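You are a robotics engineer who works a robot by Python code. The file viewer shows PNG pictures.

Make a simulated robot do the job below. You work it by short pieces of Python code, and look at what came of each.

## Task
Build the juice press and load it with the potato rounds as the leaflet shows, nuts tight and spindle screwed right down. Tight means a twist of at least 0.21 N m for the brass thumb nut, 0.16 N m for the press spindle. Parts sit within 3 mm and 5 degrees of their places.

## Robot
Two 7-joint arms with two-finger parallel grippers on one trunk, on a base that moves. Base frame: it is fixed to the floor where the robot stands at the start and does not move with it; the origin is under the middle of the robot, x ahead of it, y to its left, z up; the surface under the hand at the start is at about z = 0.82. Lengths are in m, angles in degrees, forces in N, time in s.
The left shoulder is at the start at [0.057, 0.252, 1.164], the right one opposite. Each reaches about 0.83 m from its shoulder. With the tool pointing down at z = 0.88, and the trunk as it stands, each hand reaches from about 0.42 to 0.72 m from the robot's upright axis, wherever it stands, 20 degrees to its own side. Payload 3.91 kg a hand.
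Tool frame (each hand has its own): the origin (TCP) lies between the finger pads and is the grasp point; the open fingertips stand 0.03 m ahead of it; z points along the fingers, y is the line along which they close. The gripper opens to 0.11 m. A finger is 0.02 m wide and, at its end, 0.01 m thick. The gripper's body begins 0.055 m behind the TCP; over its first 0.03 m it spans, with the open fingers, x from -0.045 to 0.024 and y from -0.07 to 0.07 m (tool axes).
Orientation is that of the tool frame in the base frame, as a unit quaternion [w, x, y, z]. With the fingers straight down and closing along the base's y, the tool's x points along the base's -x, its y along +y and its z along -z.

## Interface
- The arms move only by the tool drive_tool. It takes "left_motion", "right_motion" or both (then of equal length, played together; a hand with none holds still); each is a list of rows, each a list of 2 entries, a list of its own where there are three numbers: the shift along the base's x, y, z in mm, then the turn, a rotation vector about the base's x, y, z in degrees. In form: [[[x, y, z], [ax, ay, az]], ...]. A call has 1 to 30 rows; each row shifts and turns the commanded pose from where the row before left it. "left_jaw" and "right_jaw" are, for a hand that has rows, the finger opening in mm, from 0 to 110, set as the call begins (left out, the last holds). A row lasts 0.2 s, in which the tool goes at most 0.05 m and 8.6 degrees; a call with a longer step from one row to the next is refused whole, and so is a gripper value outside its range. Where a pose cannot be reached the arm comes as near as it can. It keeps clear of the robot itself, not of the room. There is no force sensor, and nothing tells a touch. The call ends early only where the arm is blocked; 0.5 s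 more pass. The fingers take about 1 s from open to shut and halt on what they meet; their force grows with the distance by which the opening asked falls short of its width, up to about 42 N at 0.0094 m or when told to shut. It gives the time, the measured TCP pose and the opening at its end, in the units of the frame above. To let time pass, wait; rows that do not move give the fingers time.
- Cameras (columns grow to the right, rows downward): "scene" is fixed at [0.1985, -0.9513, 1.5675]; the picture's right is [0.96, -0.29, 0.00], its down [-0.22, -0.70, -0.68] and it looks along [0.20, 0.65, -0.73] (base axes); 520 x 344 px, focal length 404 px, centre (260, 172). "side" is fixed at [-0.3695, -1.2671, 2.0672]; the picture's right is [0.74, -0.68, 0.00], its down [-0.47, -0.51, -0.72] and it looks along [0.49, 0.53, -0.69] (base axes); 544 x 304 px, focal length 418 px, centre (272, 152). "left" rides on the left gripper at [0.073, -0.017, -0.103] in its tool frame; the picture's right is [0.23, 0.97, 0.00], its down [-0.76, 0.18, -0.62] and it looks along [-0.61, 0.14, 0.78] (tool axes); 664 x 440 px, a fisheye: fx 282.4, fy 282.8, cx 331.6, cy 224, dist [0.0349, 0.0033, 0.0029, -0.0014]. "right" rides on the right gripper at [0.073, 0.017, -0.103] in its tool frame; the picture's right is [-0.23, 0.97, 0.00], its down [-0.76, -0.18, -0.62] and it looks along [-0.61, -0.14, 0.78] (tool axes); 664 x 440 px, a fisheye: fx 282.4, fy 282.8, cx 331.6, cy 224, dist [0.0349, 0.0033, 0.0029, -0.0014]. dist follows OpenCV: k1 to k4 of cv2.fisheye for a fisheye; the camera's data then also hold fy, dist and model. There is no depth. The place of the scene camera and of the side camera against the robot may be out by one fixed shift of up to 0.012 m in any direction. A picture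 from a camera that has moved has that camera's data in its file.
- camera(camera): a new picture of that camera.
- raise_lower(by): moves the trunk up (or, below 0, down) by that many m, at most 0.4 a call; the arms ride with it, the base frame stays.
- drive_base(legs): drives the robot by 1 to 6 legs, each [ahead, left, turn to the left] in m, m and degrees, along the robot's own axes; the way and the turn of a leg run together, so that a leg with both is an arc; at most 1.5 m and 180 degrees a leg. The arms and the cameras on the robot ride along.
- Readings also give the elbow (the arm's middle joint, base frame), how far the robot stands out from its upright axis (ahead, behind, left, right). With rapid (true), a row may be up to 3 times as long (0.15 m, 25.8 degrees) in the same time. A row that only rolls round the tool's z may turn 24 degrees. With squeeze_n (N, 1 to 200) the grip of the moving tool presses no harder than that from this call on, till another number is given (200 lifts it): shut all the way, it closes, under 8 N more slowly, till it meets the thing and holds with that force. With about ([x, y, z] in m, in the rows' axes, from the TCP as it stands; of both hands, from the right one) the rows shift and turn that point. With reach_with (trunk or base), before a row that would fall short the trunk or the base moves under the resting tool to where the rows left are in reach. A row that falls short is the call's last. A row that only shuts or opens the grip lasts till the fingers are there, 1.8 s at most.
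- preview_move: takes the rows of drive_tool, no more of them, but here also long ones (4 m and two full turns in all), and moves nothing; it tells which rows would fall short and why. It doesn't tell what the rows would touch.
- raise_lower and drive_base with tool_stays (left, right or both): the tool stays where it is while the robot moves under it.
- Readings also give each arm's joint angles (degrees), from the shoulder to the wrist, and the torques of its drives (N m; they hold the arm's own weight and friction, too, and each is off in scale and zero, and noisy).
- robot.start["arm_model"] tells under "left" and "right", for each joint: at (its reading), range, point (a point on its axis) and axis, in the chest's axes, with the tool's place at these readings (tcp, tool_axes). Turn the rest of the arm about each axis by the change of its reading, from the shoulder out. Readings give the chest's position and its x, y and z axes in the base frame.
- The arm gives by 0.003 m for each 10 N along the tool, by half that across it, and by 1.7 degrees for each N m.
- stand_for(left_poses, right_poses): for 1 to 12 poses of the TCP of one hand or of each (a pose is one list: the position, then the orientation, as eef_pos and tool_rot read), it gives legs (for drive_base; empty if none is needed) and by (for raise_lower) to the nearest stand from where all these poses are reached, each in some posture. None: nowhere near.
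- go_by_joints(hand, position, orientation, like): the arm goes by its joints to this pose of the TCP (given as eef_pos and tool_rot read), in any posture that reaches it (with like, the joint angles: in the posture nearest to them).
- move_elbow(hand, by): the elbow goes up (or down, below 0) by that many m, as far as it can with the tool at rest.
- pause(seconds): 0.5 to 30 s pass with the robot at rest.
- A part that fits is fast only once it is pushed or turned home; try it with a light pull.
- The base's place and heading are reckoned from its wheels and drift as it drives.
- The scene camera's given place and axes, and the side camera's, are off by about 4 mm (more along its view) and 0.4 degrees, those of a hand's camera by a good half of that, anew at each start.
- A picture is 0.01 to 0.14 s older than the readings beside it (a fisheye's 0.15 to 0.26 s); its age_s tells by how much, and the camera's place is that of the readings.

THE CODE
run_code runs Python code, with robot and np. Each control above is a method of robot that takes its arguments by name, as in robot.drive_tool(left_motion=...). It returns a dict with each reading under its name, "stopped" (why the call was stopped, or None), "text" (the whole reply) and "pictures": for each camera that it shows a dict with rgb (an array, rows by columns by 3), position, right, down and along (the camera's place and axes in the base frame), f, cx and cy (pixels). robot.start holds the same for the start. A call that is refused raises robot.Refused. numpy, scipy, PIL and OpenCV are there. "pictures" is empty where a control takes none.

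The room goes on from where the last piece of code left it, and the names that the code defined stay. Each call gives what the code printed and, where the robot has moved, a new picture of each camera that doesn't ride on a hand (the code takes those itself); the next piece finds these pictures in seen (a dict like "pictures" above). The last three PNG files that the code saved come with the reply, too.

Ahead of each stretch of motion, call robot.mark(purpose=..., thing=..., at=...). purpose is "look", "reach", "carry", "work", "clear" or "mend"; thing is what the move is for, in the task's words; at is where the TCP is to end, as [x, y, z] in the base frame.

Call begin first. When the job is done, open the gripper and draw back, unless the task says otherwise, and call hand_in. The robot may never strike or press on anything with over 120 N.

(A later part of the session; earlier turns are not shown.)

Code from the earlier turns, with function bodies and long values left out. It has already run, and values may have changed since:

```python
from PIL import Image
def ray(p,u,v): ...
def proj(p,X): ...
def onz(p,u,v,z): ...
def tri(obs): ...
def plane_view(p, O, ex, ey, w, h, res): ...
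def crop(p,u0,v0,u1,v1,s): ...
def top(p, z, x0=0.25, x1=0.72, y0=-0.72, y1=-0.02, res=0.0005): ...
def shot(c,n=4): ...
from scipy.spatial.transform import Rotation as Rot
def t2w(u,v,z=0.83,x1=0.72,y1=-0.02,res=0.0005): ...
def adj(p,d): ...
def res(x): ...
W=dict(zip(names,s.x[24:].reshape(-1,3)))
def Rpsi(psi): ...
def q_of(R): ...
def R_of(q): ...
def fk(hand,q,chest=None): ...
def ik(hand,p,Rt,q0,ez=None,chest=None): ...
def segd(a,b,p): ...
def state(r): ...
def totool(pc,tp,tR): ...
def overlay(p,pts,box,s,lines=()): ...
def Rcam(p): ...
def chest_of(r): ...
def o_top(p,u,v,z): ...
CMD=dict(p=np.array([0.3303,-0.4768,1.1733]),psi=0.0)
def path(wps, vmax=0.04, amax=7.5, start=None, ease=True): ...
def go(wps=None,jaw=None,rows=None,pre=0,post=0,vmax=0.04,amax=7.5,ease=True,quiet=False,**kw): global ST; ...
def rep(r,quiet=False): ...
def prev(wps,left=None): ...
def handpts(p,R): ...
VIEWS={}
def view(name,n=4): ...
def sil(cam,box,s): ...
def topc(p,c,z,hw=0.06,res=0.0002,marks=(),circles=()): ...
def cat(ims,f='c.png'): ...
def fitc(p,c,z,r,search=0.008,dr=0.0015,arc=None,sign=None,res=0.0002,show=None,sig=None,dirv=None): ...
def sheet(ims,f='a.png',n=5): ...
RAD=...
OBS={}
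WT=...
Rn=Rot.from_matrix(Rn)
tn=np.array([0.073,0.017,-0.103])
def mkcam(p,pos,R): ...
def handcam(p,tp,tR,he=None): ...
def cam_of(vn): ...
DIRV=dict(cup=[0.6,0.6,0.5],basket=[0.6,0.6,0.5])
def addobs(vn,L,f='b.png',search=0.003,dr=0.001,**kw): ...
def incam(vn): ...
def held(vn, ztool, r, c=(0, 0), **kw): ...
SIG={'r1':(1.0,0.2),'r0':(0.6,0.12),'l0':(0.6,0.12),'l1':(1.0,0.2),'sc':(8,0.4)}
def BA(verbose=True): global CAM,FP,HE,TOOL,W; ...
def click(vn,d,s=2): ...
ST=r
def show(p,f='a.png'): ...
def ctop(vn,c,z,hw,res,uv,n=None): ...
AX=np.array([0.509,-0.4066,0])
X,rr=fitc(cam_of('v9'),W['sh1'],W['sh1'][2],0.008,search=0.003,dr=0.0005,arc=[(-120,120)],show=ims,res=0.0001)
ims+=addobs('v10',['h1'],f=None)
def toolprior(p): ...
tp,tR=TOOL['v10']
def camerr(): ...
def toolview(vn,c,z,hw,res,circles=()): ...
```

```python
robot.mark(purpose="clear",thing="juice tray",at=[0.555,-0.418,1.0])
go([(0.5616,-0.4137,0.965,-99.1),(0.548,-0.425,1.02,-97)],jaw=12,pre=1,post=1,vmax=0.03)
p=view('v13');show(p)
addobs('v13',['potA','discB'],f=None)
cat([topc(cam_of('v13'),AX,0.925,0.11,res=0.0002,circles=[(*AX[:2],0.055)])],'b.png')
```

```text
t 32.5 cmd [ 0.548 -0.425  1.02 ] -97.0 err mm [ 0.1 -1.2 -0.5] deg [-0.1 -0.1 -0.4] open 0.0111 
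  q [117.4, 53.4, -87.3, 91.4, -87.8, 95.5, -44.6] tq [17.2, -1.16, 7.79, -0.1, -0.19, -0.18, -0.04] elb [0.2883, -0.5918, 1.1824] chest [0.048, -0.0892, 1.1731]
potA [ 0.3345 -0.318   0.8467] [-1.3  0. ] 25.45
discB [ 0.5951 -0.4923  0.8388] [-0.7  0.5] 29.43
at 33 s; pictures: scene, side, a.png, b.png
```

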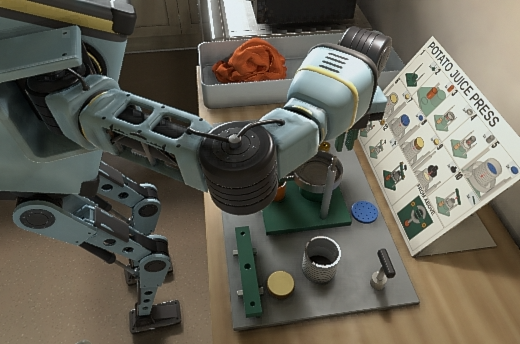

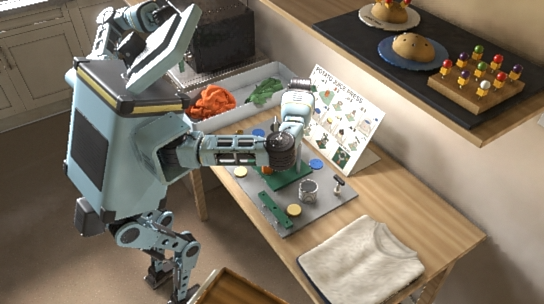

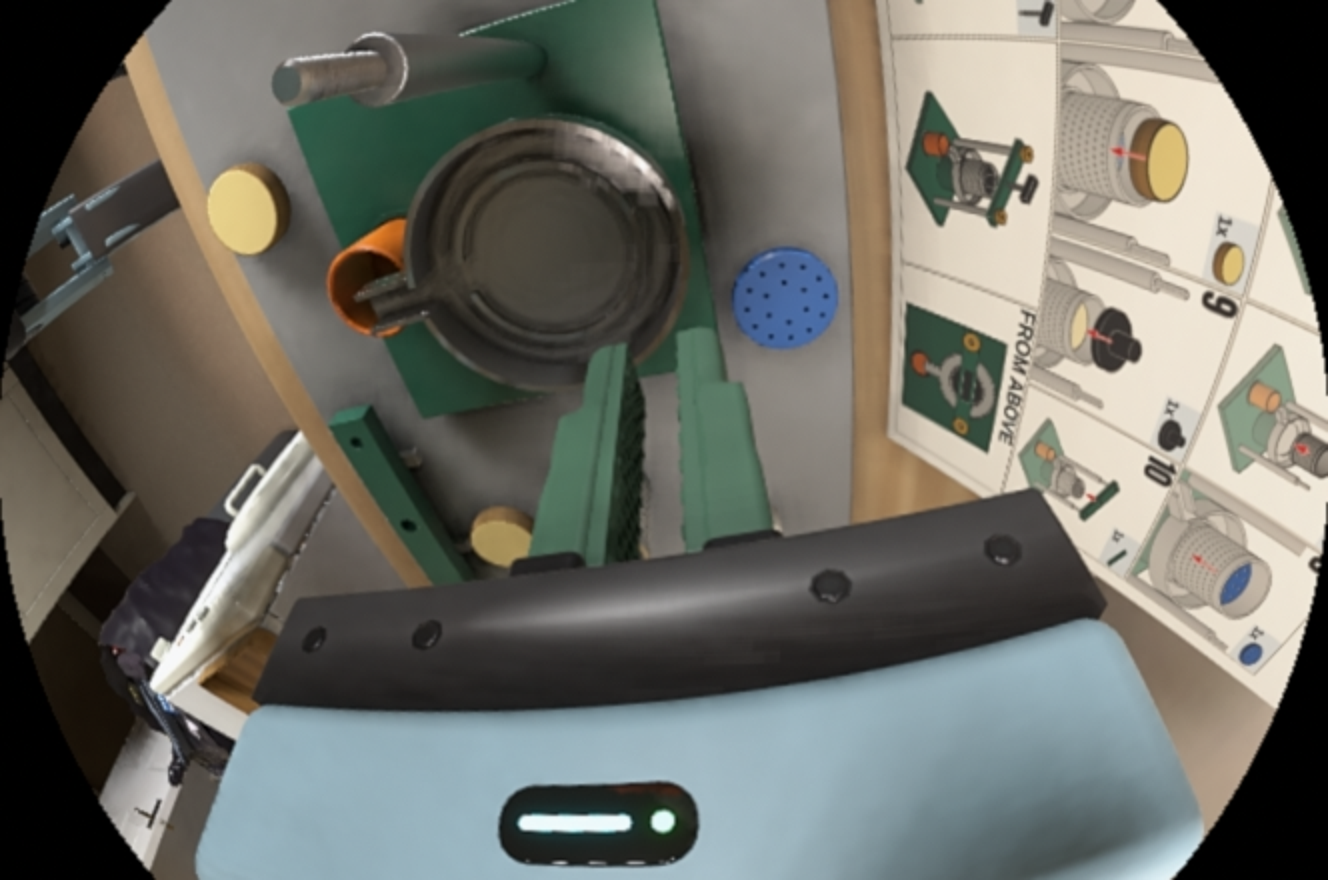

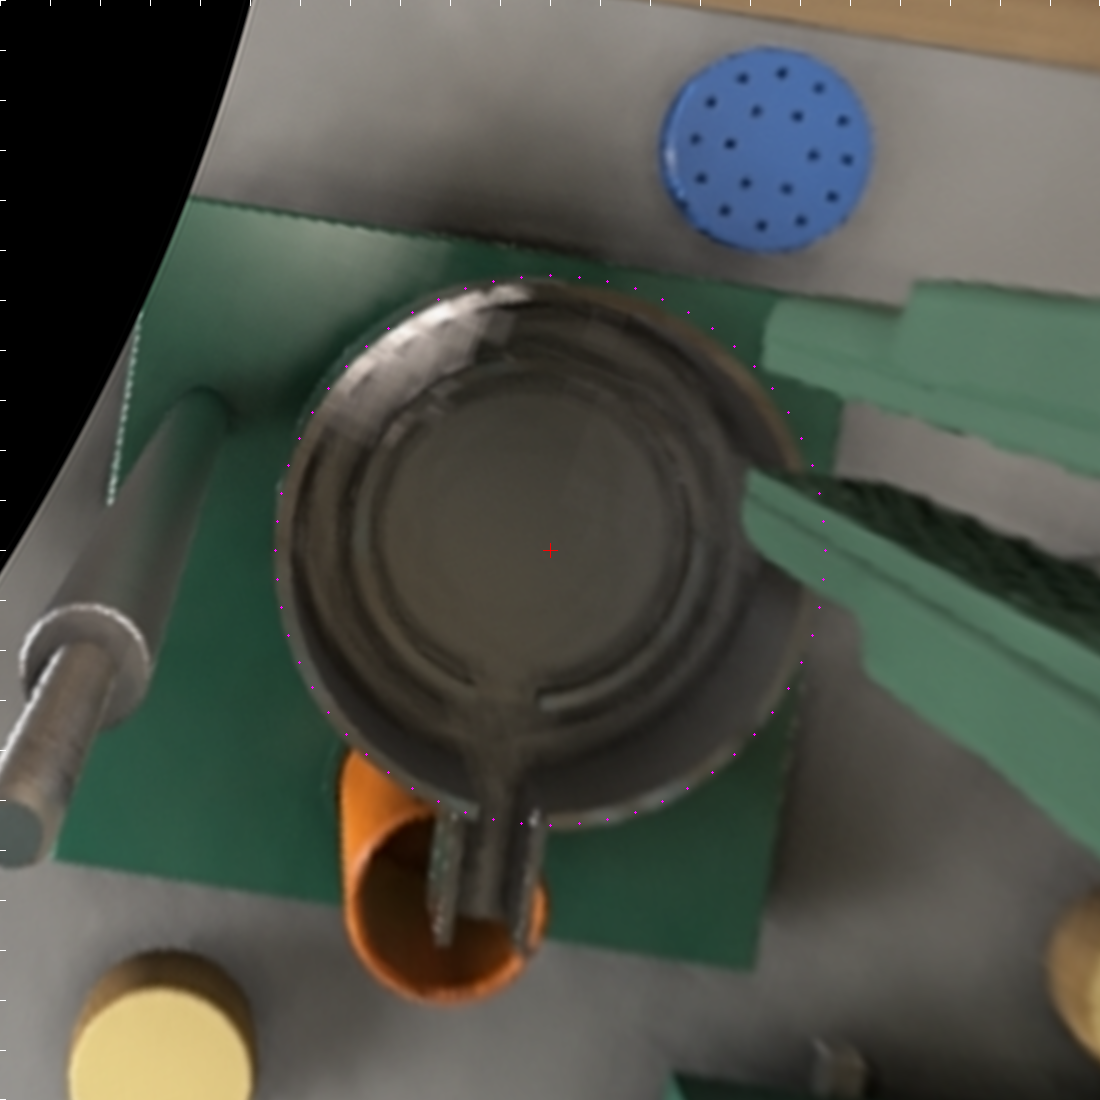

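```python
ims=addobs('v13',['h1','h2'],f=None)
c=cam_of('v13')
X,rr=fitc(c,W['sh1'],W['sh1'][2],0.008,search=0.002,dr=0.0005,arc=[(-120,120)],show=ims,res=0.0001);print(X,rr);OBS['v13','sh1']=proj(c,X);WT['v13','sh1']=0.7
X,rr=fitc(c,W['tip1'],W['tip1'][2],0.003,search=0.002,dr=0.0005,show=ims,res=0.00005);print(X,rr);OBS['v13','tip1']=proj(c,X);WT['v13','tip1']=0.7
click('v13',dict(bNL=(288,111),bNR=(423,418)))
SIGD=(0.6,0.1)
def reg(vn,sig=SIGD,also=()):
    SIG[vn]=sig;BA([vn]+list(also));print(vn,'tool-cmd',np.round((TOOL[vn][0]-VIEWS[vn]['cmd'][0])*1000,1),np.round(np.degrees((TOOL[vn][1]*Rpsi(VIEWS[vn]['cmd'][1]).inv()).as_rotvec()),2))
reg('v13')
X,rr=fitc(CAM['v13'],AX,0.925,0.055,search=0.002,dr=0.001,arc=[(-60,160),(185,250)],show=ims);print('tray',X,rr)
sheet(ims,'b.png',5)
for n in ['ped','sh1','tip1','basket']:print(n,W[n])
robot.mark(purpose="reach",thing="basket",at=[0.4425,-0.59,0.905])
bx,by=W['basket'][:2]
go([(0.535,-0.445,1.075,-92),(0.48,-0.54,1.078,-78),(bx,by,1.02,-70),(bx,by,0.955,-70)],jaw=92,post=2)
p=view('v14');show(p)
addobs('v14',['basket','potB','h1','h2','h3'],f='c.png')
```

```text
h1 [ 0.3134 -0.4779  0.8555] [-2.   0.3] 3.5
h2 [ 0.3014 -0.5553  0.8557] [-1.4 -0.1] 5.39
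[ 0.5211 -0.3298  1.0027] 0.007966782508905219
[ 0.521  -0.3299  1.0347] 0.0029696076786077954
HE [ 1.13  1.38  0.73 -0.01  0.05  0.03] +- [0.47 0.31 1.32 0.09 0.09 0.09] finger [ 9.5 28.3  0.3] [0.1 1.4 0.3] base [ 0.66  0.55 -0.  ] cost 69.0 149
v13 [ 0.19 -0.1   0.11 -0.01 -0.13  0.02] rms 0.21 []
v13 tool-cmd [ 0.2 -1.  -0.2] [-0.02  0.06 -0.2 ]
tray [ 0.5083 -0.4059  0.925 ] 0.05473473402313025
ped [ 0.5086 -0.4056  0.9003]
sh1 [ 0.5212 -0.3296  1.0026]
tip1 [ 0.5208 -0.3298  1.0342]
basket [ 0.4423 -0.59    0.8983]
t 35.0 cmd [ 0.4423 -0.59    0.955 ] -70.0 err mm [-1.4  0.6 -1.7] deg [ 0.1  0.2 -0. ] open 0.0918 
  q [109.0, 81.9, -88.4, 101.8, -91.1, 87.2, -90.0] tq [11.21, 1.15, 7.98, 0.62, -0.23, -0.22, -0.05] elb [0.1418, -0.667, 1.1607] chest [0.0476, -0.0902, 1.1743]
basket [ 0.4427 -0.5912  0.8983] [ 0.4 -1.2] 30.62
potB [ 0.3556 -0.6049  0.8465] [ 0.  -1.3] 25.57
h1 [ 0.3182 -0.475   0.8556] [3. 3.] 5.0
h2 [ 0.3029 -0.5559  0.8557] [ 0.3 -0.9] 6.32
h3 [ 0.2902 -0.6327  0.8557] [ 0.  -1.2] 4.35
at 35 s; pictures: scene, side, b.png, a.png, c.png
```

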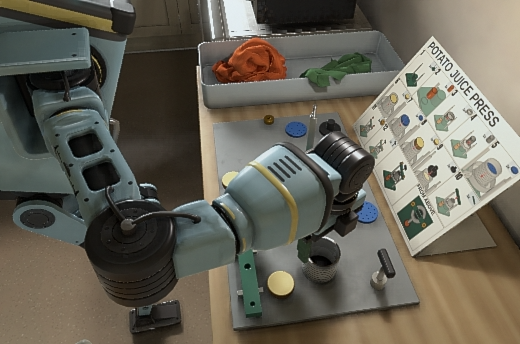

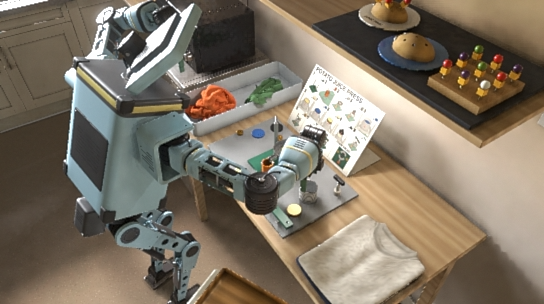

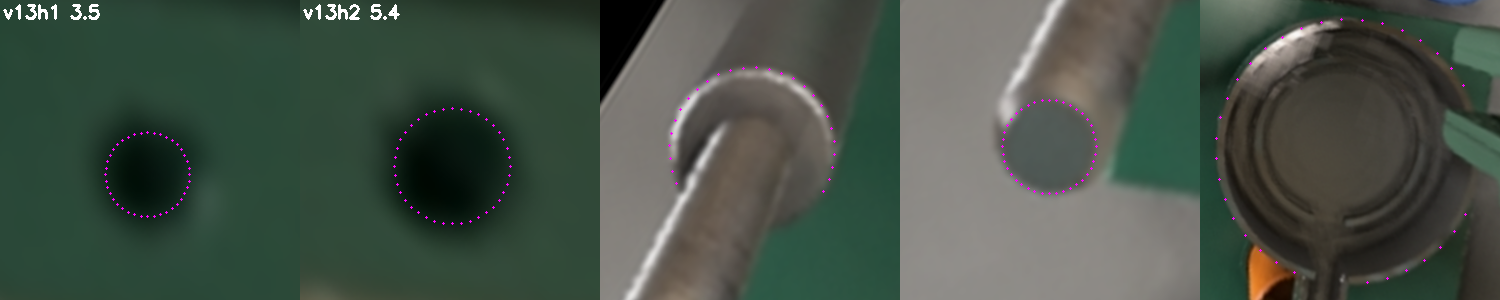

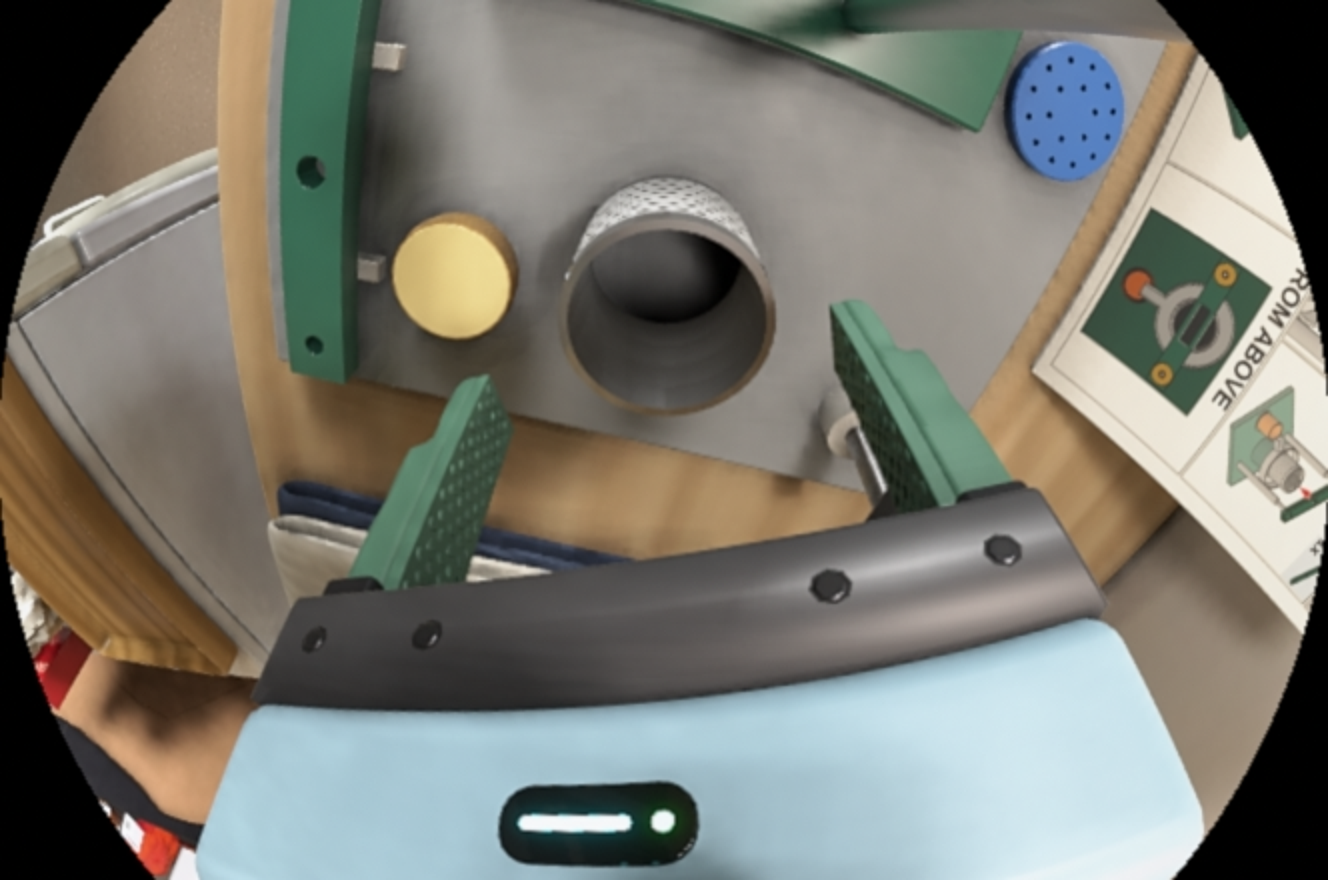

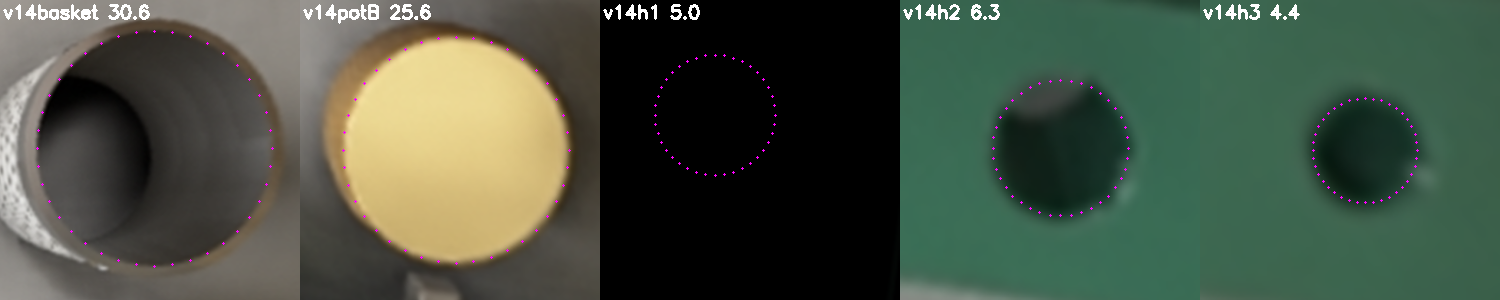

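```python
del OBS['v14','h1'];addobs('v14',['discB'],f=None);click('v14',dict(bFR=(980,130)))
reg('v14');d=W['basket']-TOOL['v14'][0];print(d,W['basket'])
x,y=(CMD['p']+d)[:2]
go([(x,y,0.906,-70)],vmax=0.025)
go(rows=[[[0,0,0],[0,0,0]]],jaw=60,post=1)
p=view('v15');print(camerr())
c,rr,im=held('v15',0.906-W['basket'][2],0.0306,search=0.003,dr=0.001,dirv=DIRV['basket'],arc=[(60,300)]);print(c,rr)
show(p);Image.fromarray(im).save('b.png')
```

```text
discB [ 0.5961 -0.4936  0.8386] [ 0.3 -1. ] 29.47
HE [ 1.26  1.37  0.73 -0.02  0.05  0.  ] +- [0.45 0.29 1.32 0.08 0.09 0.08] finger [ 9.5 28.6  0.4] [0.1 1.4 0.2] base [0.63 0.39 0.  ] cost 70.8 155
v14 [-0.2   0.58 -0.24  0.04 -0.   -0.01] rms 0.1 []
v14 tool-cmd [-1.4 -0.5 -2. ] [-0.07  0.25 -0.11]
[ 0.0015  0.0002 -0.0546] [ 0.4424 -0.5902  0.8984]
t 36.2 cmd [ 0.4438 -0.5897  0.906 ] -70.0 err mm [ 0.6  0.2 -0.7] deg [ 0.1  0.2 -0. ] open 0.0918 
  q [103.7, 80.5, -90.4, 100.1, -93.3, 80.2, -90.0] tq [10.76, 1.47, 7.98, 0.04, -0.3, -0.33, -0.07] elb [0.1516, -0.6661, 1.1525] chest [0.0476, -0.0902, 1.1743]
t 37.2 cmd [ 0.4438 -0.5897  0.906 ] -70.0 err mm [ 0.6  0.2 -0.7] deg [ 0.1  0.2 -0. ] open 0.0675 
  q [103.7, 80.6, -90.4, 100.1, -93.3, 80.1, -90.0] tq [11.09, 1.52, 7.74, 0.16, -0.34, -0.15, -0.03] elb [0.1491, -0.6668, 1.1501] chest [0.0475, -0.0902, 1.1743]
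(array([ 0.7,  0.3, -1.6]), array([ 0.06,  0.01, -0.08]))
[-0.0005 -0.0001] 0.030876234395229962
at 37 s; pictures: scene, side, a.png, b.png
```

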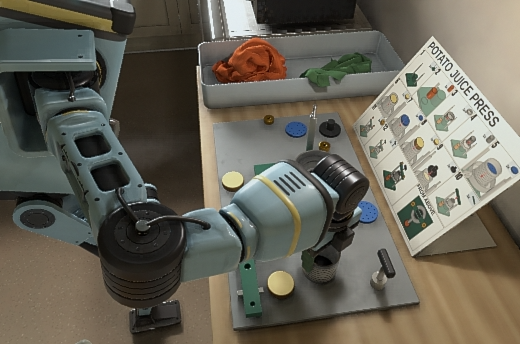

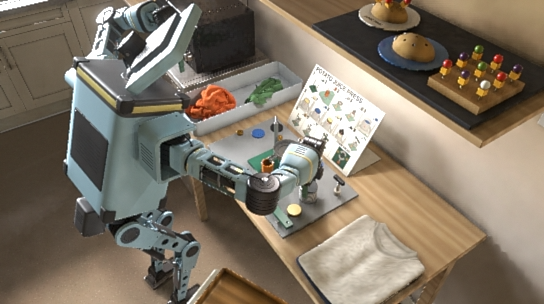

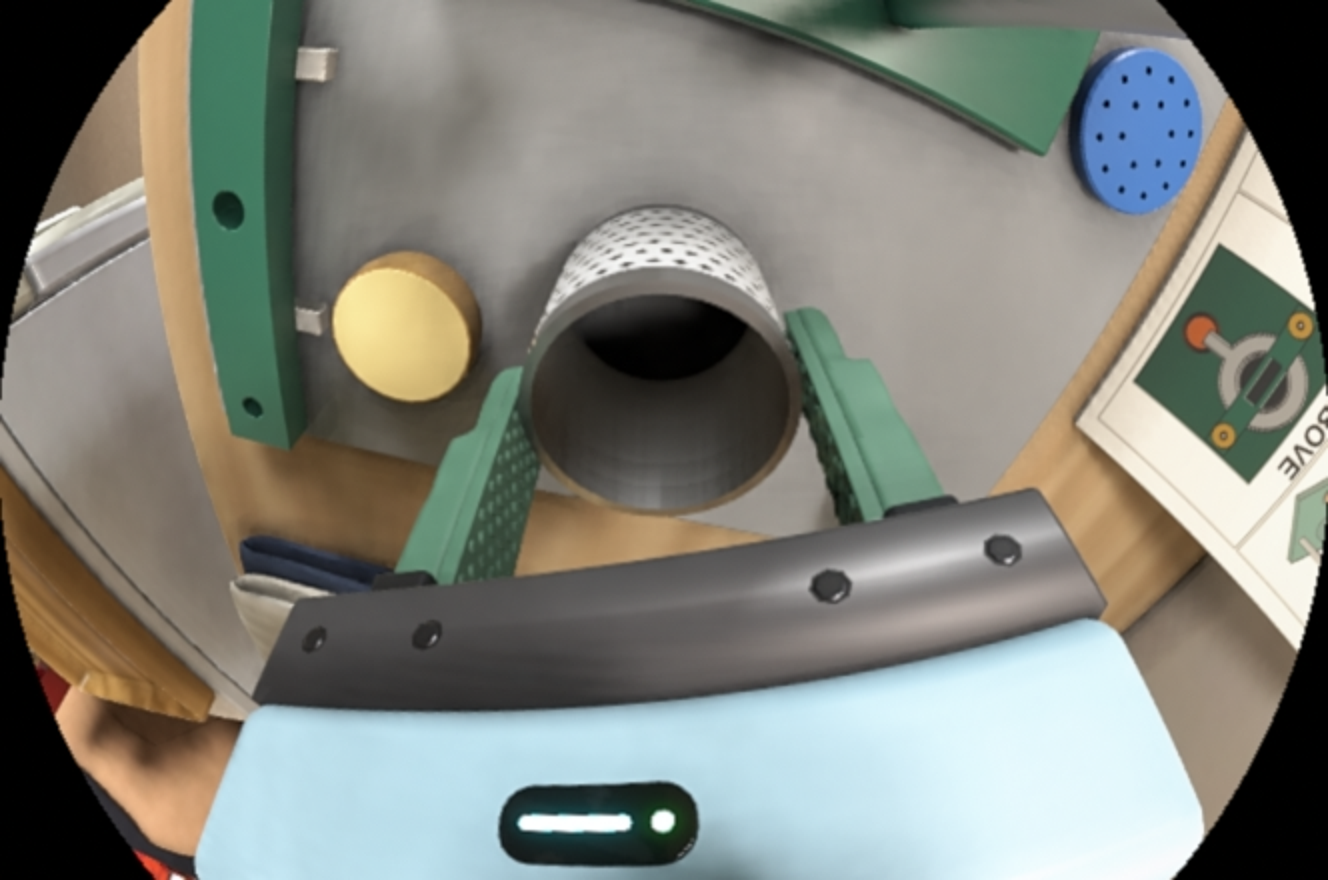

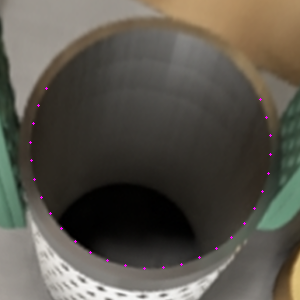

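```python
robot.mark(purpose="carry",thing="basket",at=[0.5085,-0.406,0.98])
go([(0.4438,-0.5897,0.98,-70),(0.445,-0.56,1.105,-70),(0.478,-0.47,1.135,-70),(0.5085,-0.408,1.10,-70),(0.5085,-0.406,0.998,-70)],post=2)
p=view('v16');show(p)
c,rr,im=held('v16',0.0066,0.0306,search=0.003,dr=0.001,dirv=DIRV['basket'],arc=[(60,300)]);print(c,rr)
cat([topc(cam_of('v16'),AX,0.909,0.08,res=0.00015,circles=[(0.5085,-0.406,0.036)])],'b.png')
```

```text
t 40.5 cmd [ 0.5085 -0.406   0.998 ] -70.0 err mm [-0.3 -0.6 -1.1] deg [ 0.1  0.2 -0. ] open 0.0675 
  q [116.2, 57.1, -88.4, 102.8, -88.0, 93.0, -64.2] tq [16.84, -0.18, 8.66, -0.01, -0.18, -0.13, -0.08] elb [0.2736, -0.6049, 1.1712] chest [0.0493, -0.0897, 1.1708]
[ 0.0011 -0.0024] 0.03122525230474421
at 41 s; pictures: scene, side, a.png, b.png
```

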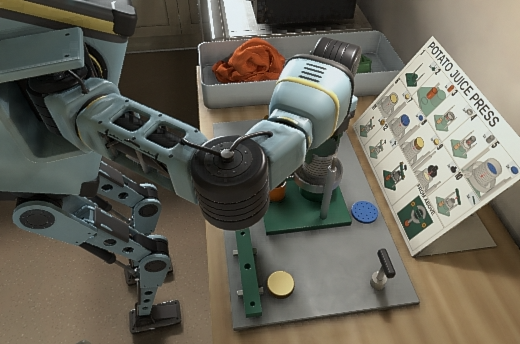

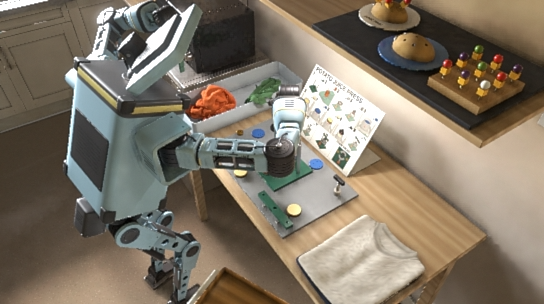

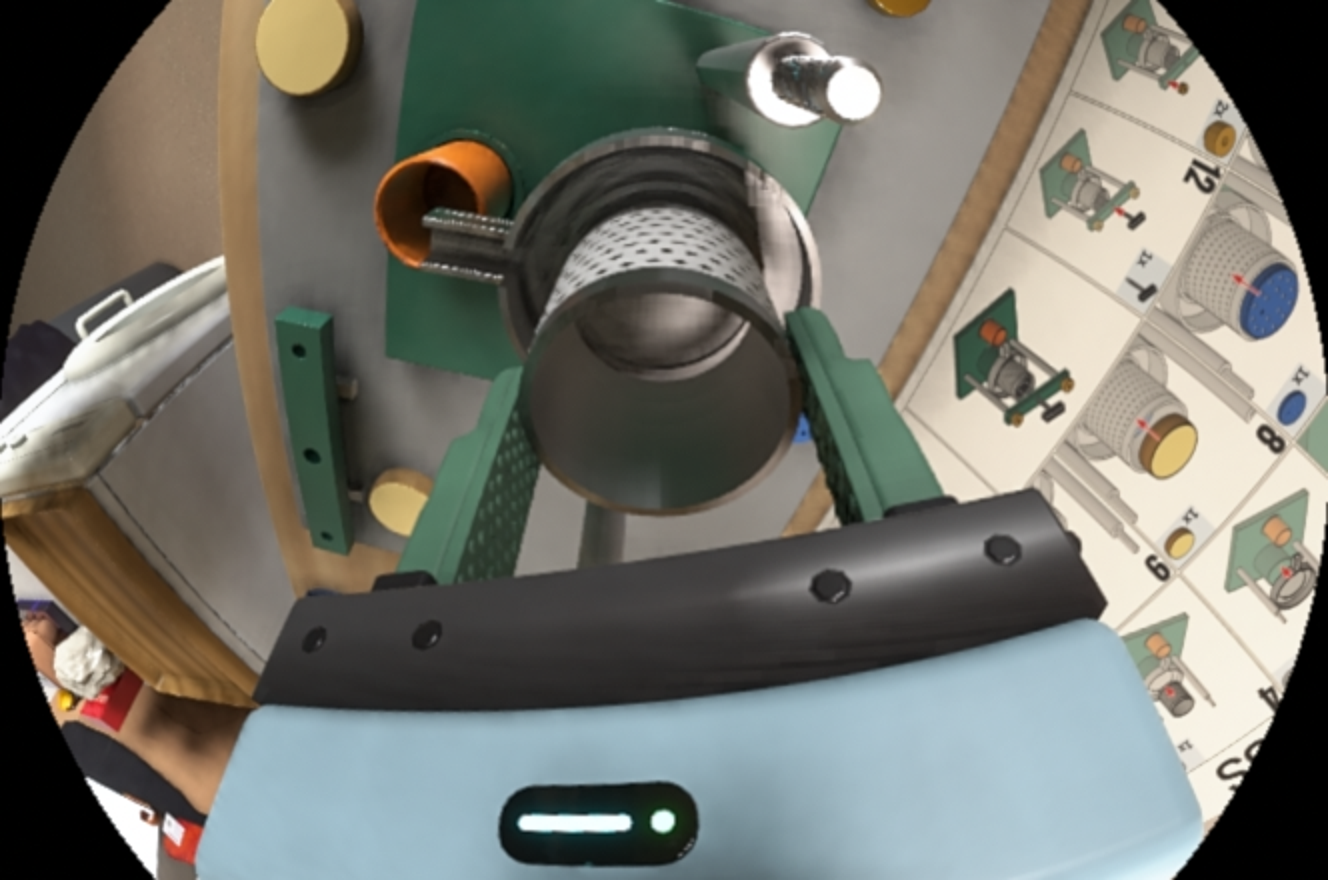

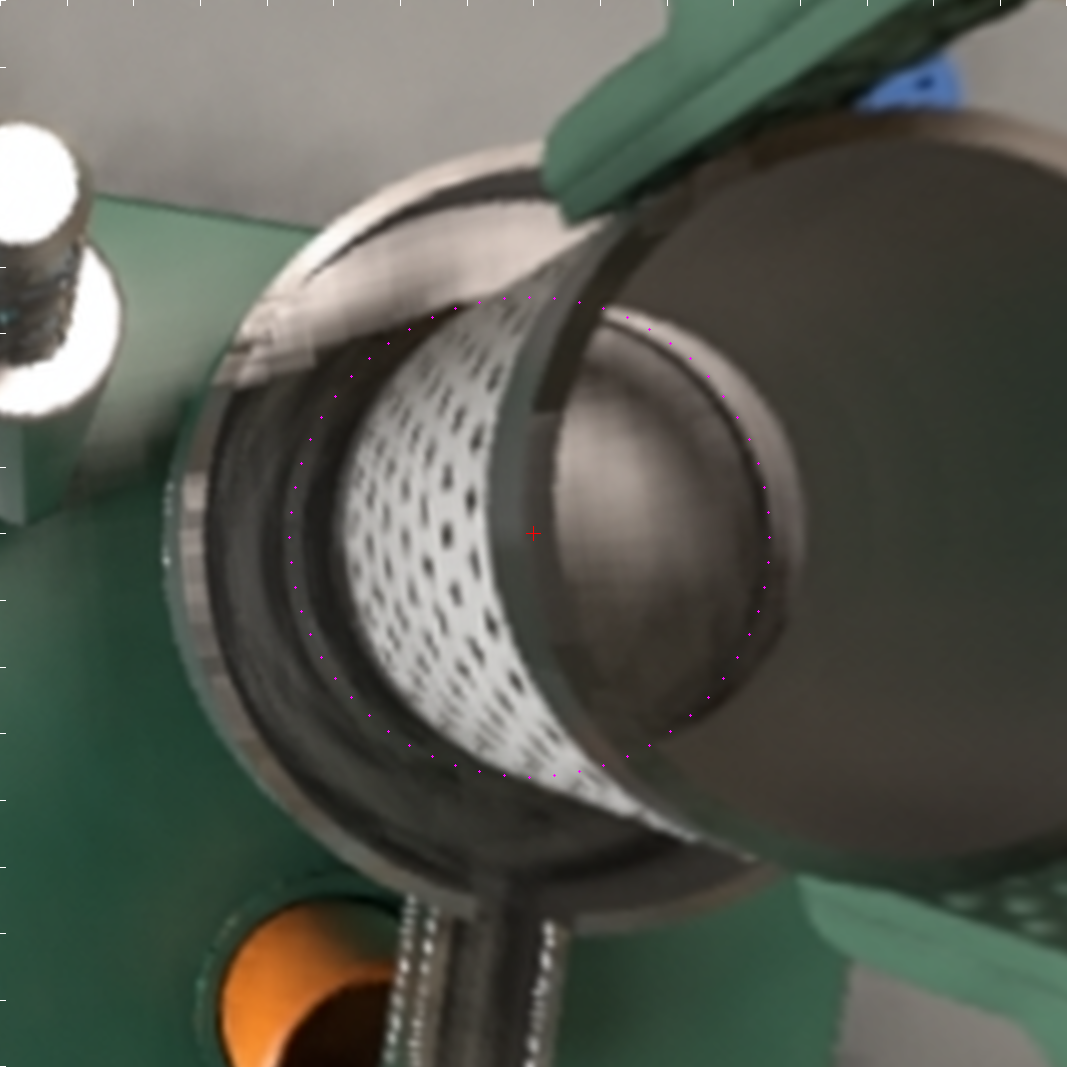

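```python
def addposts(vn,which=('sh1','tip1'),arc=None,ims=None):
    c=cam_of(vn);ims=[] if ims is None else ims
    for n in which:
        if n[:2]=='sh':
            d=c['position']-W[n];a0=np.degrees(np.arctan2(d[1],d[0]))
            X,rr=fitc(c,W[n],W[n][2],0.008,search=0.002,dr=0.0004,arc=[(a0-110,a0+110)],show=ims,res=0.0001)
        else: X,rr=fitc(c,W[n],W[n][2],0.003,search=0.002,dr=0.0004,show=ims,res=0.00005)
        OBS[vn,n]=proj(c,X);WT[vn,n]=0.7;print(n,X,np.round((X-W[n])*1000,1)[:2],round(rr*1000,2))
    return ims
ims=addobs('v16',['h1','h2','h3','potA'],f=None)+addposts('v16')
click('v16',dict(bNR=(386,356)))
reg('v16')
c=CAM['v16'];tp,tR=TOOL['v16']
X,rr=fitc(c,AX,0.908,0.0355,search=0.002,dr=0.001,arc=[(-130,-20)],show=ims,dirv=[.6,.6,.5]);print('ring',X,rr)
X,rr=fitc(c,AX,0.925,0.055,search=0.002,dr=0.001,arc=[(0,160),(185,215)],show=ims);print('rim',X,rr)
X,rr=fitc(c,tp,tp[2]-0.0755,0.0306,search=0.002,dr=0.0005,arc=[(-130,-15)],show=ims);print('basket bottom',X,rr,tp)
sheet(ims,'b.png',5)
```

```text
h1 [ 0.315  -0.4786  0.8555] [-0.2 -0.4] 3.93
h2 [ 0.3025 -0.5552  0.8557] [-0.2  0. ] 5.7
h3 [ 0.2898 -0.632   0.8557] [-0.4 -0.1] 3.95
potA [ 0.3358 -0.3189  0.8466] [ 0.3 -0.8] 25.33
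sh1 [ 0.5216 -0.3298  1.0026] [ 0.4 -0.2] 7.83
tip1 [ 0.5215 -0.3301  1.0342] [ 0.8 -0.3] 3.1
HE [ 1.37  1.31  0.78 -0.04  0.03 -0.01] +- [0.44 0.29 1.32 0.08 0.08 0.08] finger [ 9.5 28.7  0.4] [0.1 1.4 0.2] base [ 0.63  0.25 -0.01] cost 72.9 162
v16 [-0.03  0.25  0.1   0.04 -0.01  0.03] rms 0.14 []
v16 tool-cmd [-0.1 -0.5 -0.3] [-0.01  0.07 -0.09]
ring [ 0.5082 -0.4076  0.908 ] 0.034662186804904065
rim [ 0.5076 -0.4061  0.925 ] 0.05490188972890263
basket bottom [ 0.5089 -0.4079  0.9222] 0.0311 [ 0.5084 -0.4065  0.9977]
at 41 s; pictures: b.png
```

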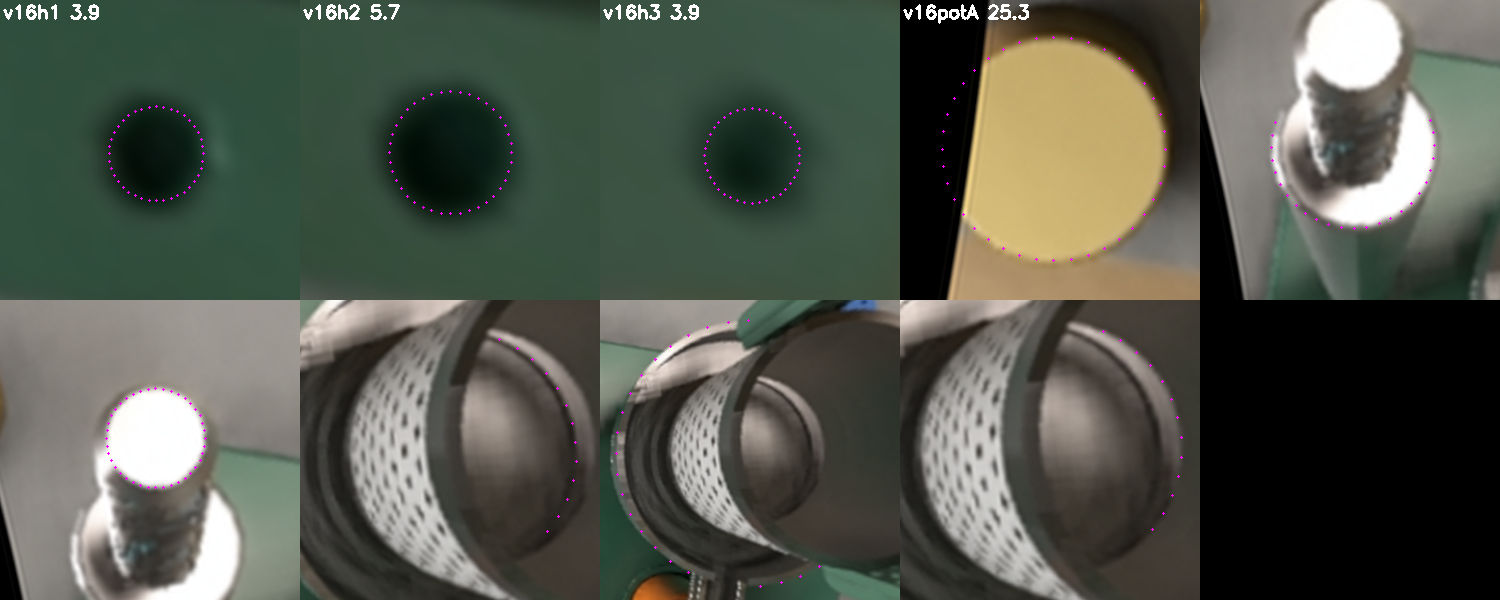

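```python
go([(0.5081,-0.4057,0.9785,-70)],vmax=0.008,post=1);print(camerr())
p=view('v17');show(p)
cat([topc(cam_of('v17'),AX,0.908,0.08,res=0.00015,circles=[(0.508,-0.4062,0.035)])],'b.png')
```

```text
t 41.7 cmd [ 0.5081 -0.4057  0.9785] -70.0 err mm [-0.2 -0.2  2.2] deg [ 0.1  0.2 -0. ] open 0.0675 
  q [114.3, 57.3, -89.0, 103.0, -89.5, 91.0, -64.2] tq [14.99, -0.11, 8.11, -0.07, -0.4, -0.37, -0.08] elb [0.2728, -0.608, 1.1645] chest [0.0491, -0.0896, 1.1708]
(array([-0.8, -1. ,  0.4]), array([-0.01,  0.13, -0.06]))
at 42 s; pictures: scene, side, a.png, b.png
```

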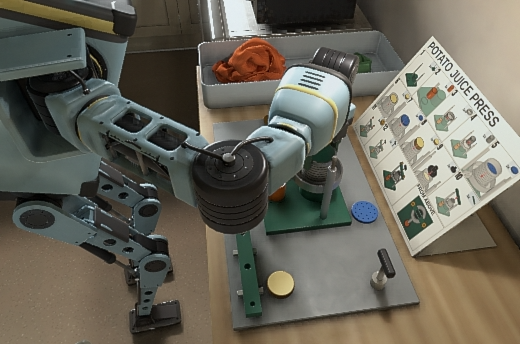

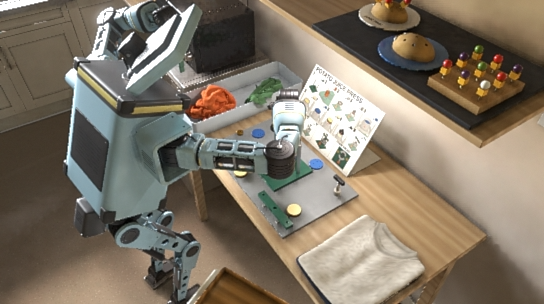

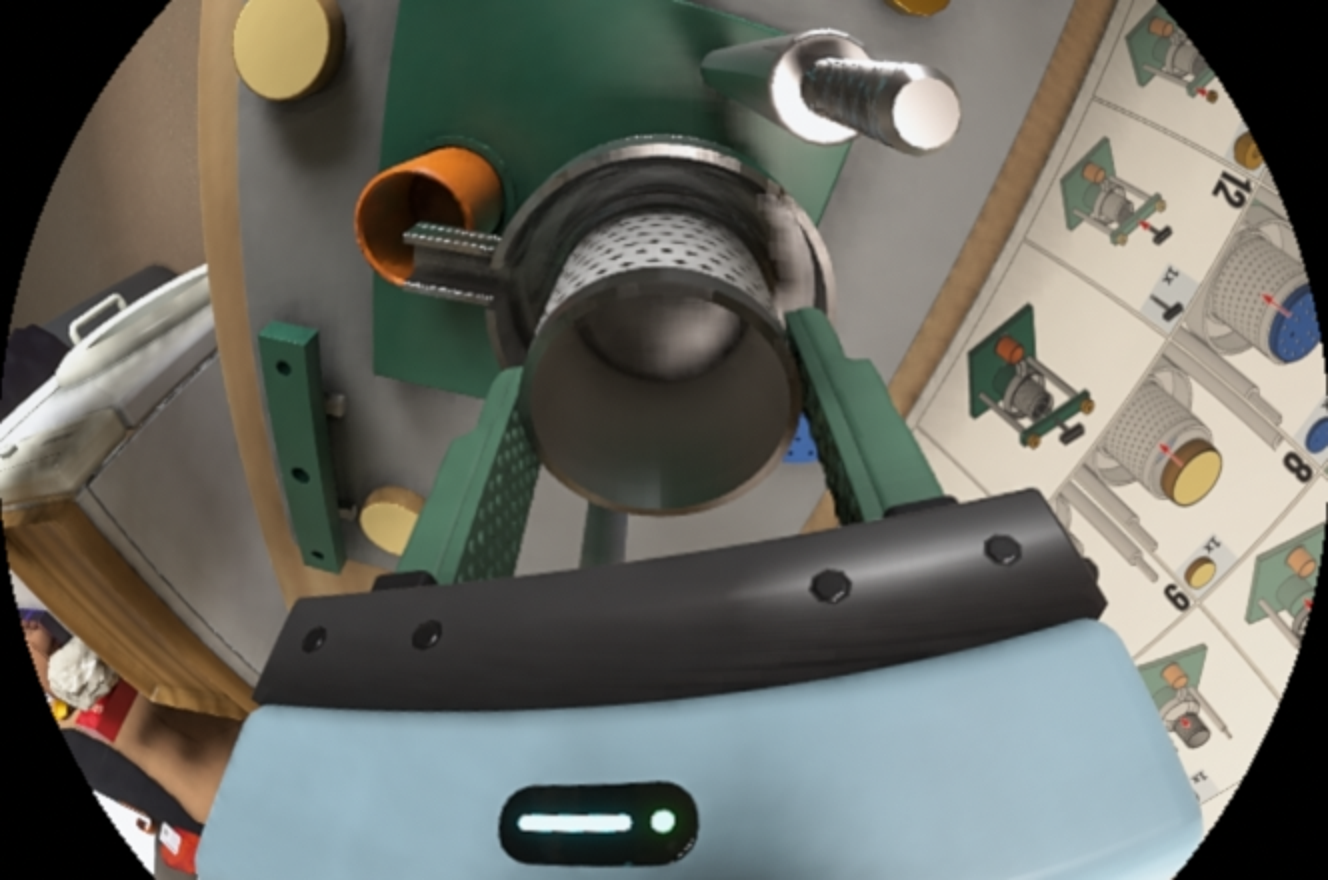

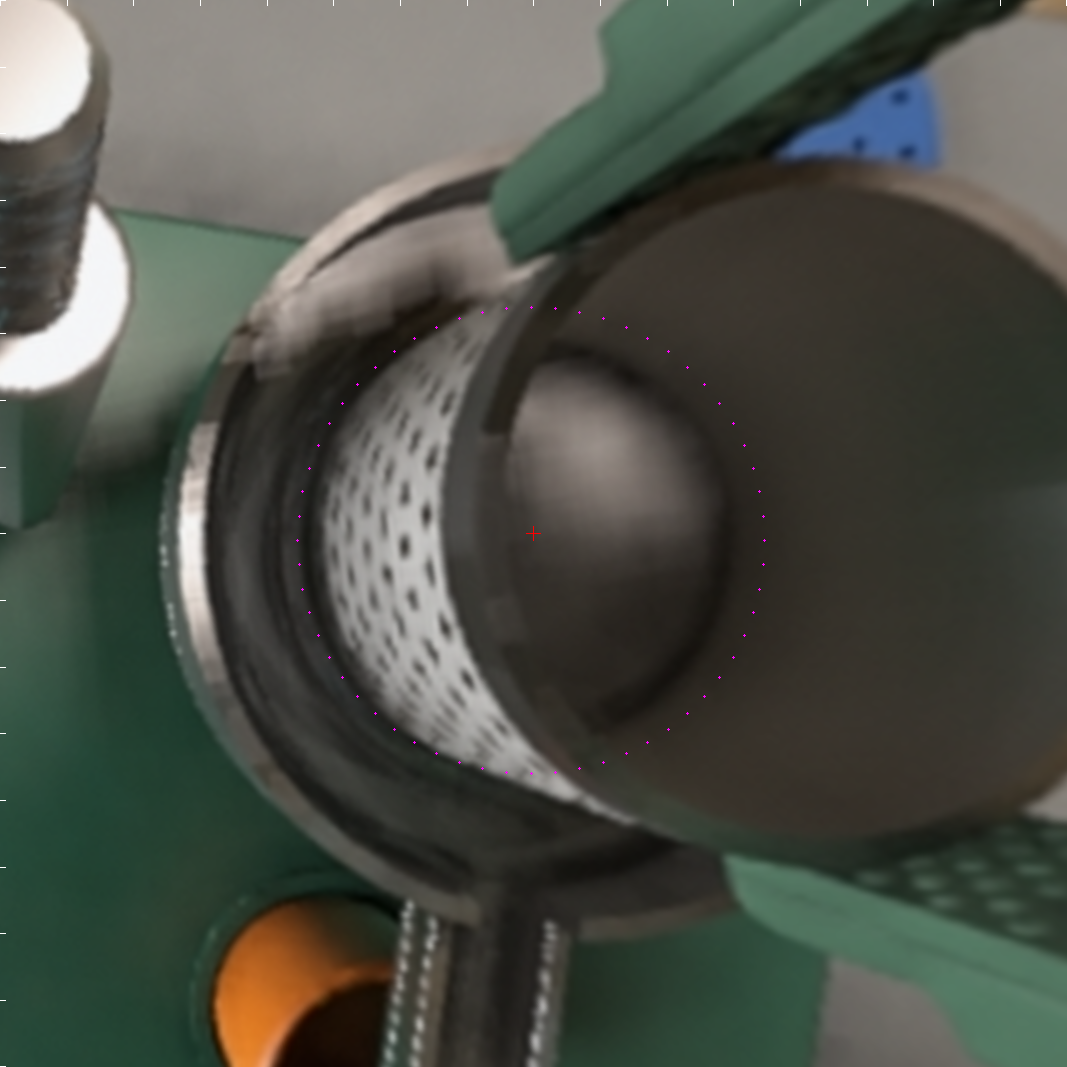

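```python
robot.mark(purpose="clear",thing="basket",at=[0.508,-0.406,1.04])
go([(0.5081,-0.4057,1.04,-70)],jaw=78,pre=1,post=2,vmax=0.03)
p=view('v18');show(p)
ims=addobs('v18',['h1','h2','h3','potA','potB'],f=None)+addposts('v18')
reg('v18')
W['mouth']=np.array([0.508,-0.4062,0.973]);RAD['mouth']=0.0306
X,rr=fitc(CAM['v18'],W['mouth'],0.973,0.0306,search=0.002,dr=0.0006,show=ims);print(X,rr)
X,rr=fitc(CAM['v18'],W['mouth'],0.973,0.0338,search=0.002,dr=0.0006,show=ims);print(X,rr)
sheet(ims,'b.png',5)
CH=chest_of(ST)
tips=[W['tip1'],np.array([0.4965,-0.4835,1.0342])]
def fclear(q,obst=None):
    p,R,pts=fk('right',q,CH);w=pts[5];ax=(pts[4]-w)/np.linalg.norm(pts[4]-w)
    ds=np.arange(0,0.31,0.01);rad=np.interp(ds,[0,0.04,0.06,0.13,0.18,0.24,0.30],[0.05,0.05,0.061,0.061,0.047,0.05,0.07])
    out=[]
    for t in (obst or tips):
        a=(t-w)@ax;l=np.linalg.norm(t-w-a*ax)
        out.append(round(1000*np.min(np.where(l>rad,np.hypot(a-ds,l-rad),np.abs(a-ds)+l-rad))))
    return out
def Rt(psi,tilt): return Rpsi(psi)*Rot.from_euler('y',tilt,degrees=True)
for n,tip,opts in [('discA',[0.548,-0.1845,0.832],[(-70,0)]),('plate',[0.636,-0.212,0.846],[(-70,0)]),('discB',[0.596,-0.4927,0.832],[(-189,0),(-189,-10),(-224,-10),(-224,-15)]),('nutB',[0.592,-0.276,0.834],[(-150,0),(-150,-10),(-150,-15)])]:
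    for psi,tl in opts:
        R=Rt(psi,tl);p=np.array(tip)-R.apply([0,0,0.029])
        for ez in [1.13,1.18,1.22,1.26]:
            q,e,el=ik('right',p,R,np.array([120,40,-120,70,-70,70,-140-psi]),ez,CH)
            print(n,psi,tl,np.round(q),round(e,1),el,fk('right',q,CH)[2][5],fclear(q))
```

```text
t 43.5 cmd [ 0.5081 -0.4057  1.04  ] -70.0 err mm [ 0.1 -0.8  1.2] deg [ 0.1  0.2 -0. ] open 0.0775 
  q [120.8, 56.6, -87.3, 101.8, -84.5, 97.3, -64.2] tq [15.33, -1.9, 7.83, -0.82, -0.25, -0.25, -0.08] elb [0.2712, -0.6028, 1.1902] chest [0.0491, -0.0897, 1.1709]
h1 [ 0.3156 -0.4784  0.8555] [ 0.4 -0.2] 4.07
h2 [ 0.303  -0.5557  0.8555] [ 0.4 -0.4] 5.6
h3 [ 0.2901 -0.632   0.8555] [-0.  -0.1] 3.5
potA [ 0.3365 -0.3188  0.8464] [ 0.9 -0.5] 25.41
potB [ 0.3548 -0.6038  0.8464] [-0.8  0.2] 25.02
sh1 [ 0.5227 -0.33    1.0028] [ 1.3 -0.5] 7.85
tip1 [ 0.5224 -0.3304  1.0349] [ 1.2 -0.6] 3.11
HE [ 1.44  1.27  0.81 -0.05  0.02 -0.03] +- [0.43 0.28 1.32 0.08 0.08 0.08] finger [ 9.6 28.8  0.5] [0.1 1.4 0.2] base [ 0.75  0.17 -0.02] cost 78.0 169
v18 [-0.6   0.4   0.06  0.01 -0.02  0.1 ] rms 0.25 []
v18 tool-cmd [-0.2 -0.7  0.6] [ 0.    0.07 -0.06]
[ 0.5081 -0.4061  0.973 ] 0.030730069192222757
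[ 0.5079 -0.4053  0.973 ] 0.03425006146236561
discA -70 0 [ 110.   21. -103.   83.  -93.   75.  -47.] 0.0 [ 0.3864 -0.4352  1.1301] [ 0.5481 -0.1844  1.051 ] [6, 62]
discA -70 0 [ 120.   18. -118.   83.  -81.   64.  -48.] 0.0 [ 0.3922 -0.4175  1.18  ] [ 0.5481 -0.1844  1.051 ] [27, 108]
discA -70 0 [ 128.   12. -132.   83.  -69.   55.  -51.] 0.0 [ 0.3928 -0.3908  1.2199] [ 0.5481 -0.1844  1.051 ] [46, 156]
discA -70 0 [ 135.    3. -147.   83.  -50.   44.  -59.] 0.0 [ 0.387  -0.3448  1.2598] [ 0.5481 -0.1844  1.051 ] [66, 195]
plate -70 0 [ 109.   14. -101.   57.  -87.   77.  -67.] 0.0 [ 0.3956 -0.3942  1.1301] [ 0.6361 -0.2119  1.065 ] [11, 74]
plate -70 0 [ 120.   10. -125.   57.  -65.   66.  -70.] 0.0 [ 0.3994 -0.3734  1.1799] [ 0.6361 -0.2119  1.065 ] [36, 129]
plate -70 0 [ 128.    2. -147.   57.  -40.   56.  -78.] 0.0 [ 0.3971 -0.3366  1.2155] [ 0.6361 -0.2119  1.065 ] [59, 184]
plate -70 0 [ 128.    2. -147.   57.  -40.   56.  -78.] 0.1 [ 0.3971 -0.3366  1.2156] [ 0.636  -0.212   1.0651] [59, 184]
discB -189 0 [ 108.   48. -100.   69.  -89.   75.   30.] 0.0 [ 0.3082 -0.5709  1.1301] [ 0.5961 -0.4928  1.051 ] [130, 1]
discB -189 0 [ 122.   44. -127.   69.  -72.   63.   28.] 0.0 [ 0.3229 -0.5561  1.18  ] [ 0.5961 -0.4928  1.051 ] [129, 9]
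discB -189 0 [ 131.   37. -147.   69.  -55.   54.   23.] 0.0 [ 0.3382 -0.5298  1.2165] [ 0.5961 -0.4928  1.051 ] [125, 15]
discB -189 0 [ 131.   37. -147.   69.  -55.   54.   23.] 0.0 [ 0.3381 -0.5298  1.2165] [ 0.5961 -0.4928  1.051 ] [125, 15]
discB -189 -10 [ 109.   40. -104.   53.  -79.   83.   21.] 0.0 [ 0.3383 -0.5343  1.1301] [ 0.6337 -0.4988  1.0477] [131, 6]
discB -189 -10 [ 122.   34. -138.   53.  -52.   71.   15.] 0.0 [ 0.355  -0.5107  1.1799] [ 0.6337 -0.4988  1.0477] [129, 22]
discB -189 -10 [ 125.   31. -147.   53.  -44.   68.   12.] 0.0 [ 0.3607 -0.4989  1.1918] [ 0.6336 -0.4988  1.0477] [127, 26]
discB -189 -10 [ 125.   31. -147.   53.  -44.   68.   12.] 0.1 [ 0.3606 -0.4989  1.1918] [ 0.6336 -0.4987  1.0477] [127, 26]
discB -224 -10 [ 109.   43. -103.   55.  -75.   80.   54.] 0.0 [ 0.3274 -0.5488  1.1301] [ 0.6234 -0.5193  1.0477] [147, 15]
discB -224 -10 [ 122.   37. -136.   55.  -50.   68.   47.] 0.0 [ 0.3446 -0.5272  1.1799] [ 0.6234 -0.5193  1.0477] [145, 25]
discB -224 -10 [ 126.   34. -147.   55.  -40.   65.   44.] 0.0 [ 0.3518 -0.514   1.1942] [ 0.6234 -0.5193  1.0477] [143, 28]
discB -224 -10 [ 126.   34. -147.   55.  -40.   65.   44.] 0.1 [ 0.3518 -0.514   1.1943] [ 0.6233 -0.5192  1.0477] [143, 28]
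discB -224 -15 [ 109.   39. -108.   46.  -67.   83.   47.] 0.0 [ 0.3405 -0.5311  1.13  ] [ 0.6368 -0.5322  1.0435] [155, 19]
discB -224 -15 [ 122.   32. -147.   46.  -33.   72.   38.] 0.0 [ 0.3598 -0.5025  1.1764] [ 0.6368 -0.5322  1.0435] [149, 29]
discB -224 -15 [ 122.   32. -147.   46.  -33.   72.   38.] 0.1 [ 0.3598 -0.5025  1.1765] [ 0.6368 -0.5322  1.0436] [149, 29]
discB -224 -15 [ 122.   32. -147.   46.  -33.   72.   38.] 0.1 [ 0.3598 -0.5026  1.1766] [ 0.6367 -0.5322  1.0436] [149, 29]
nutB -150 0 [ 109.   29. -101.   76.  -91.   76.   18.] 0.0 [ 0.371  -0.4771  1.1301] [ 0.5922 -0.276   1.053 ] [-18, 51]
nutB -150 0 [ 120.   25. -121.   76.  -77.   64.   17.] 0.0 [ 0.3793 -0.46    1.18  ] [ 0.5922 -0.276   1.053 ] [-4, 84]
nutB -150 0 [ 128.   19. -137.   76.  -62.   55.   13.] 0.0 [ 0.384  -0.4313  1.2199] [ 0.5921 -0.276   1.053 ] [6, 107]
nutB -150 0 [ 133.   14. -147.   76.  -51.   49.    8.] 0.0 [ 0.3854 -0.4059  1.242 ] [ 0.5921 -0.276   1.053 ] [12, 121]
nutB -150 -10 [ 110.   21. -103.   64.  -85.   84.   12.] 0.0 [ 0.3863 -0.4353  1.1301] [ 0.6251 -0.257   1.0497] [-8, 62]
nutB -150 -10 [ 120.   17. -126.   64.  -66.   73.    9.] 0.0 [ 0.3931 -0.4135  1.18  ] [ 0.6251 -0.257   1.0497] [11, 107]
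nutB -150 -10 [ 128.    8. -147.   64.  -44.   63.    2.] 0.0 [ 0.395  -0.3744  1.2187] [ 0.6251 -0.257   1.0497] [28, 141]
nutB -150 -10 [ 128.    8. -147.   64.  -44.   63.    2.] 0.0 [ 0.395  -0.3744  1.2188] [ 0.625  -0.257   1.0497] [28, 141]
nutB -150 -15 [ 110.   17. -106.   56.  -81.   88.    9.] 0.0 [ 0.3927 -0.41    1.1301] [ 0.6412 -0.2477  1.0455] [-3, 70]
nutB -150 -15 [ 121.   11. -133.   56.  -57.   76.    4.] 0.0 [ 0.3984 -0.3828  1.1799] [ 0.6412 -0.2477  1.0455] [18, 125]
nutB -150 -15 [ 125.    6. -147.   56.  -42.   70.   -1.] 0.0 [ 0.3987 -0.3577  1.2016] [ 0.6412 -0.2477  1.0455] [31, 151]
nutB -150 -15 [ 125.    6. -147.   56.  -42.   70.   -1.] 0.1 [ 0.3987 -0.3578  1.2017] [ 0.6412 -0.2477  1.0456] [31, 151]
at 44 s; pictures: scene, side, a.png, b.png
```

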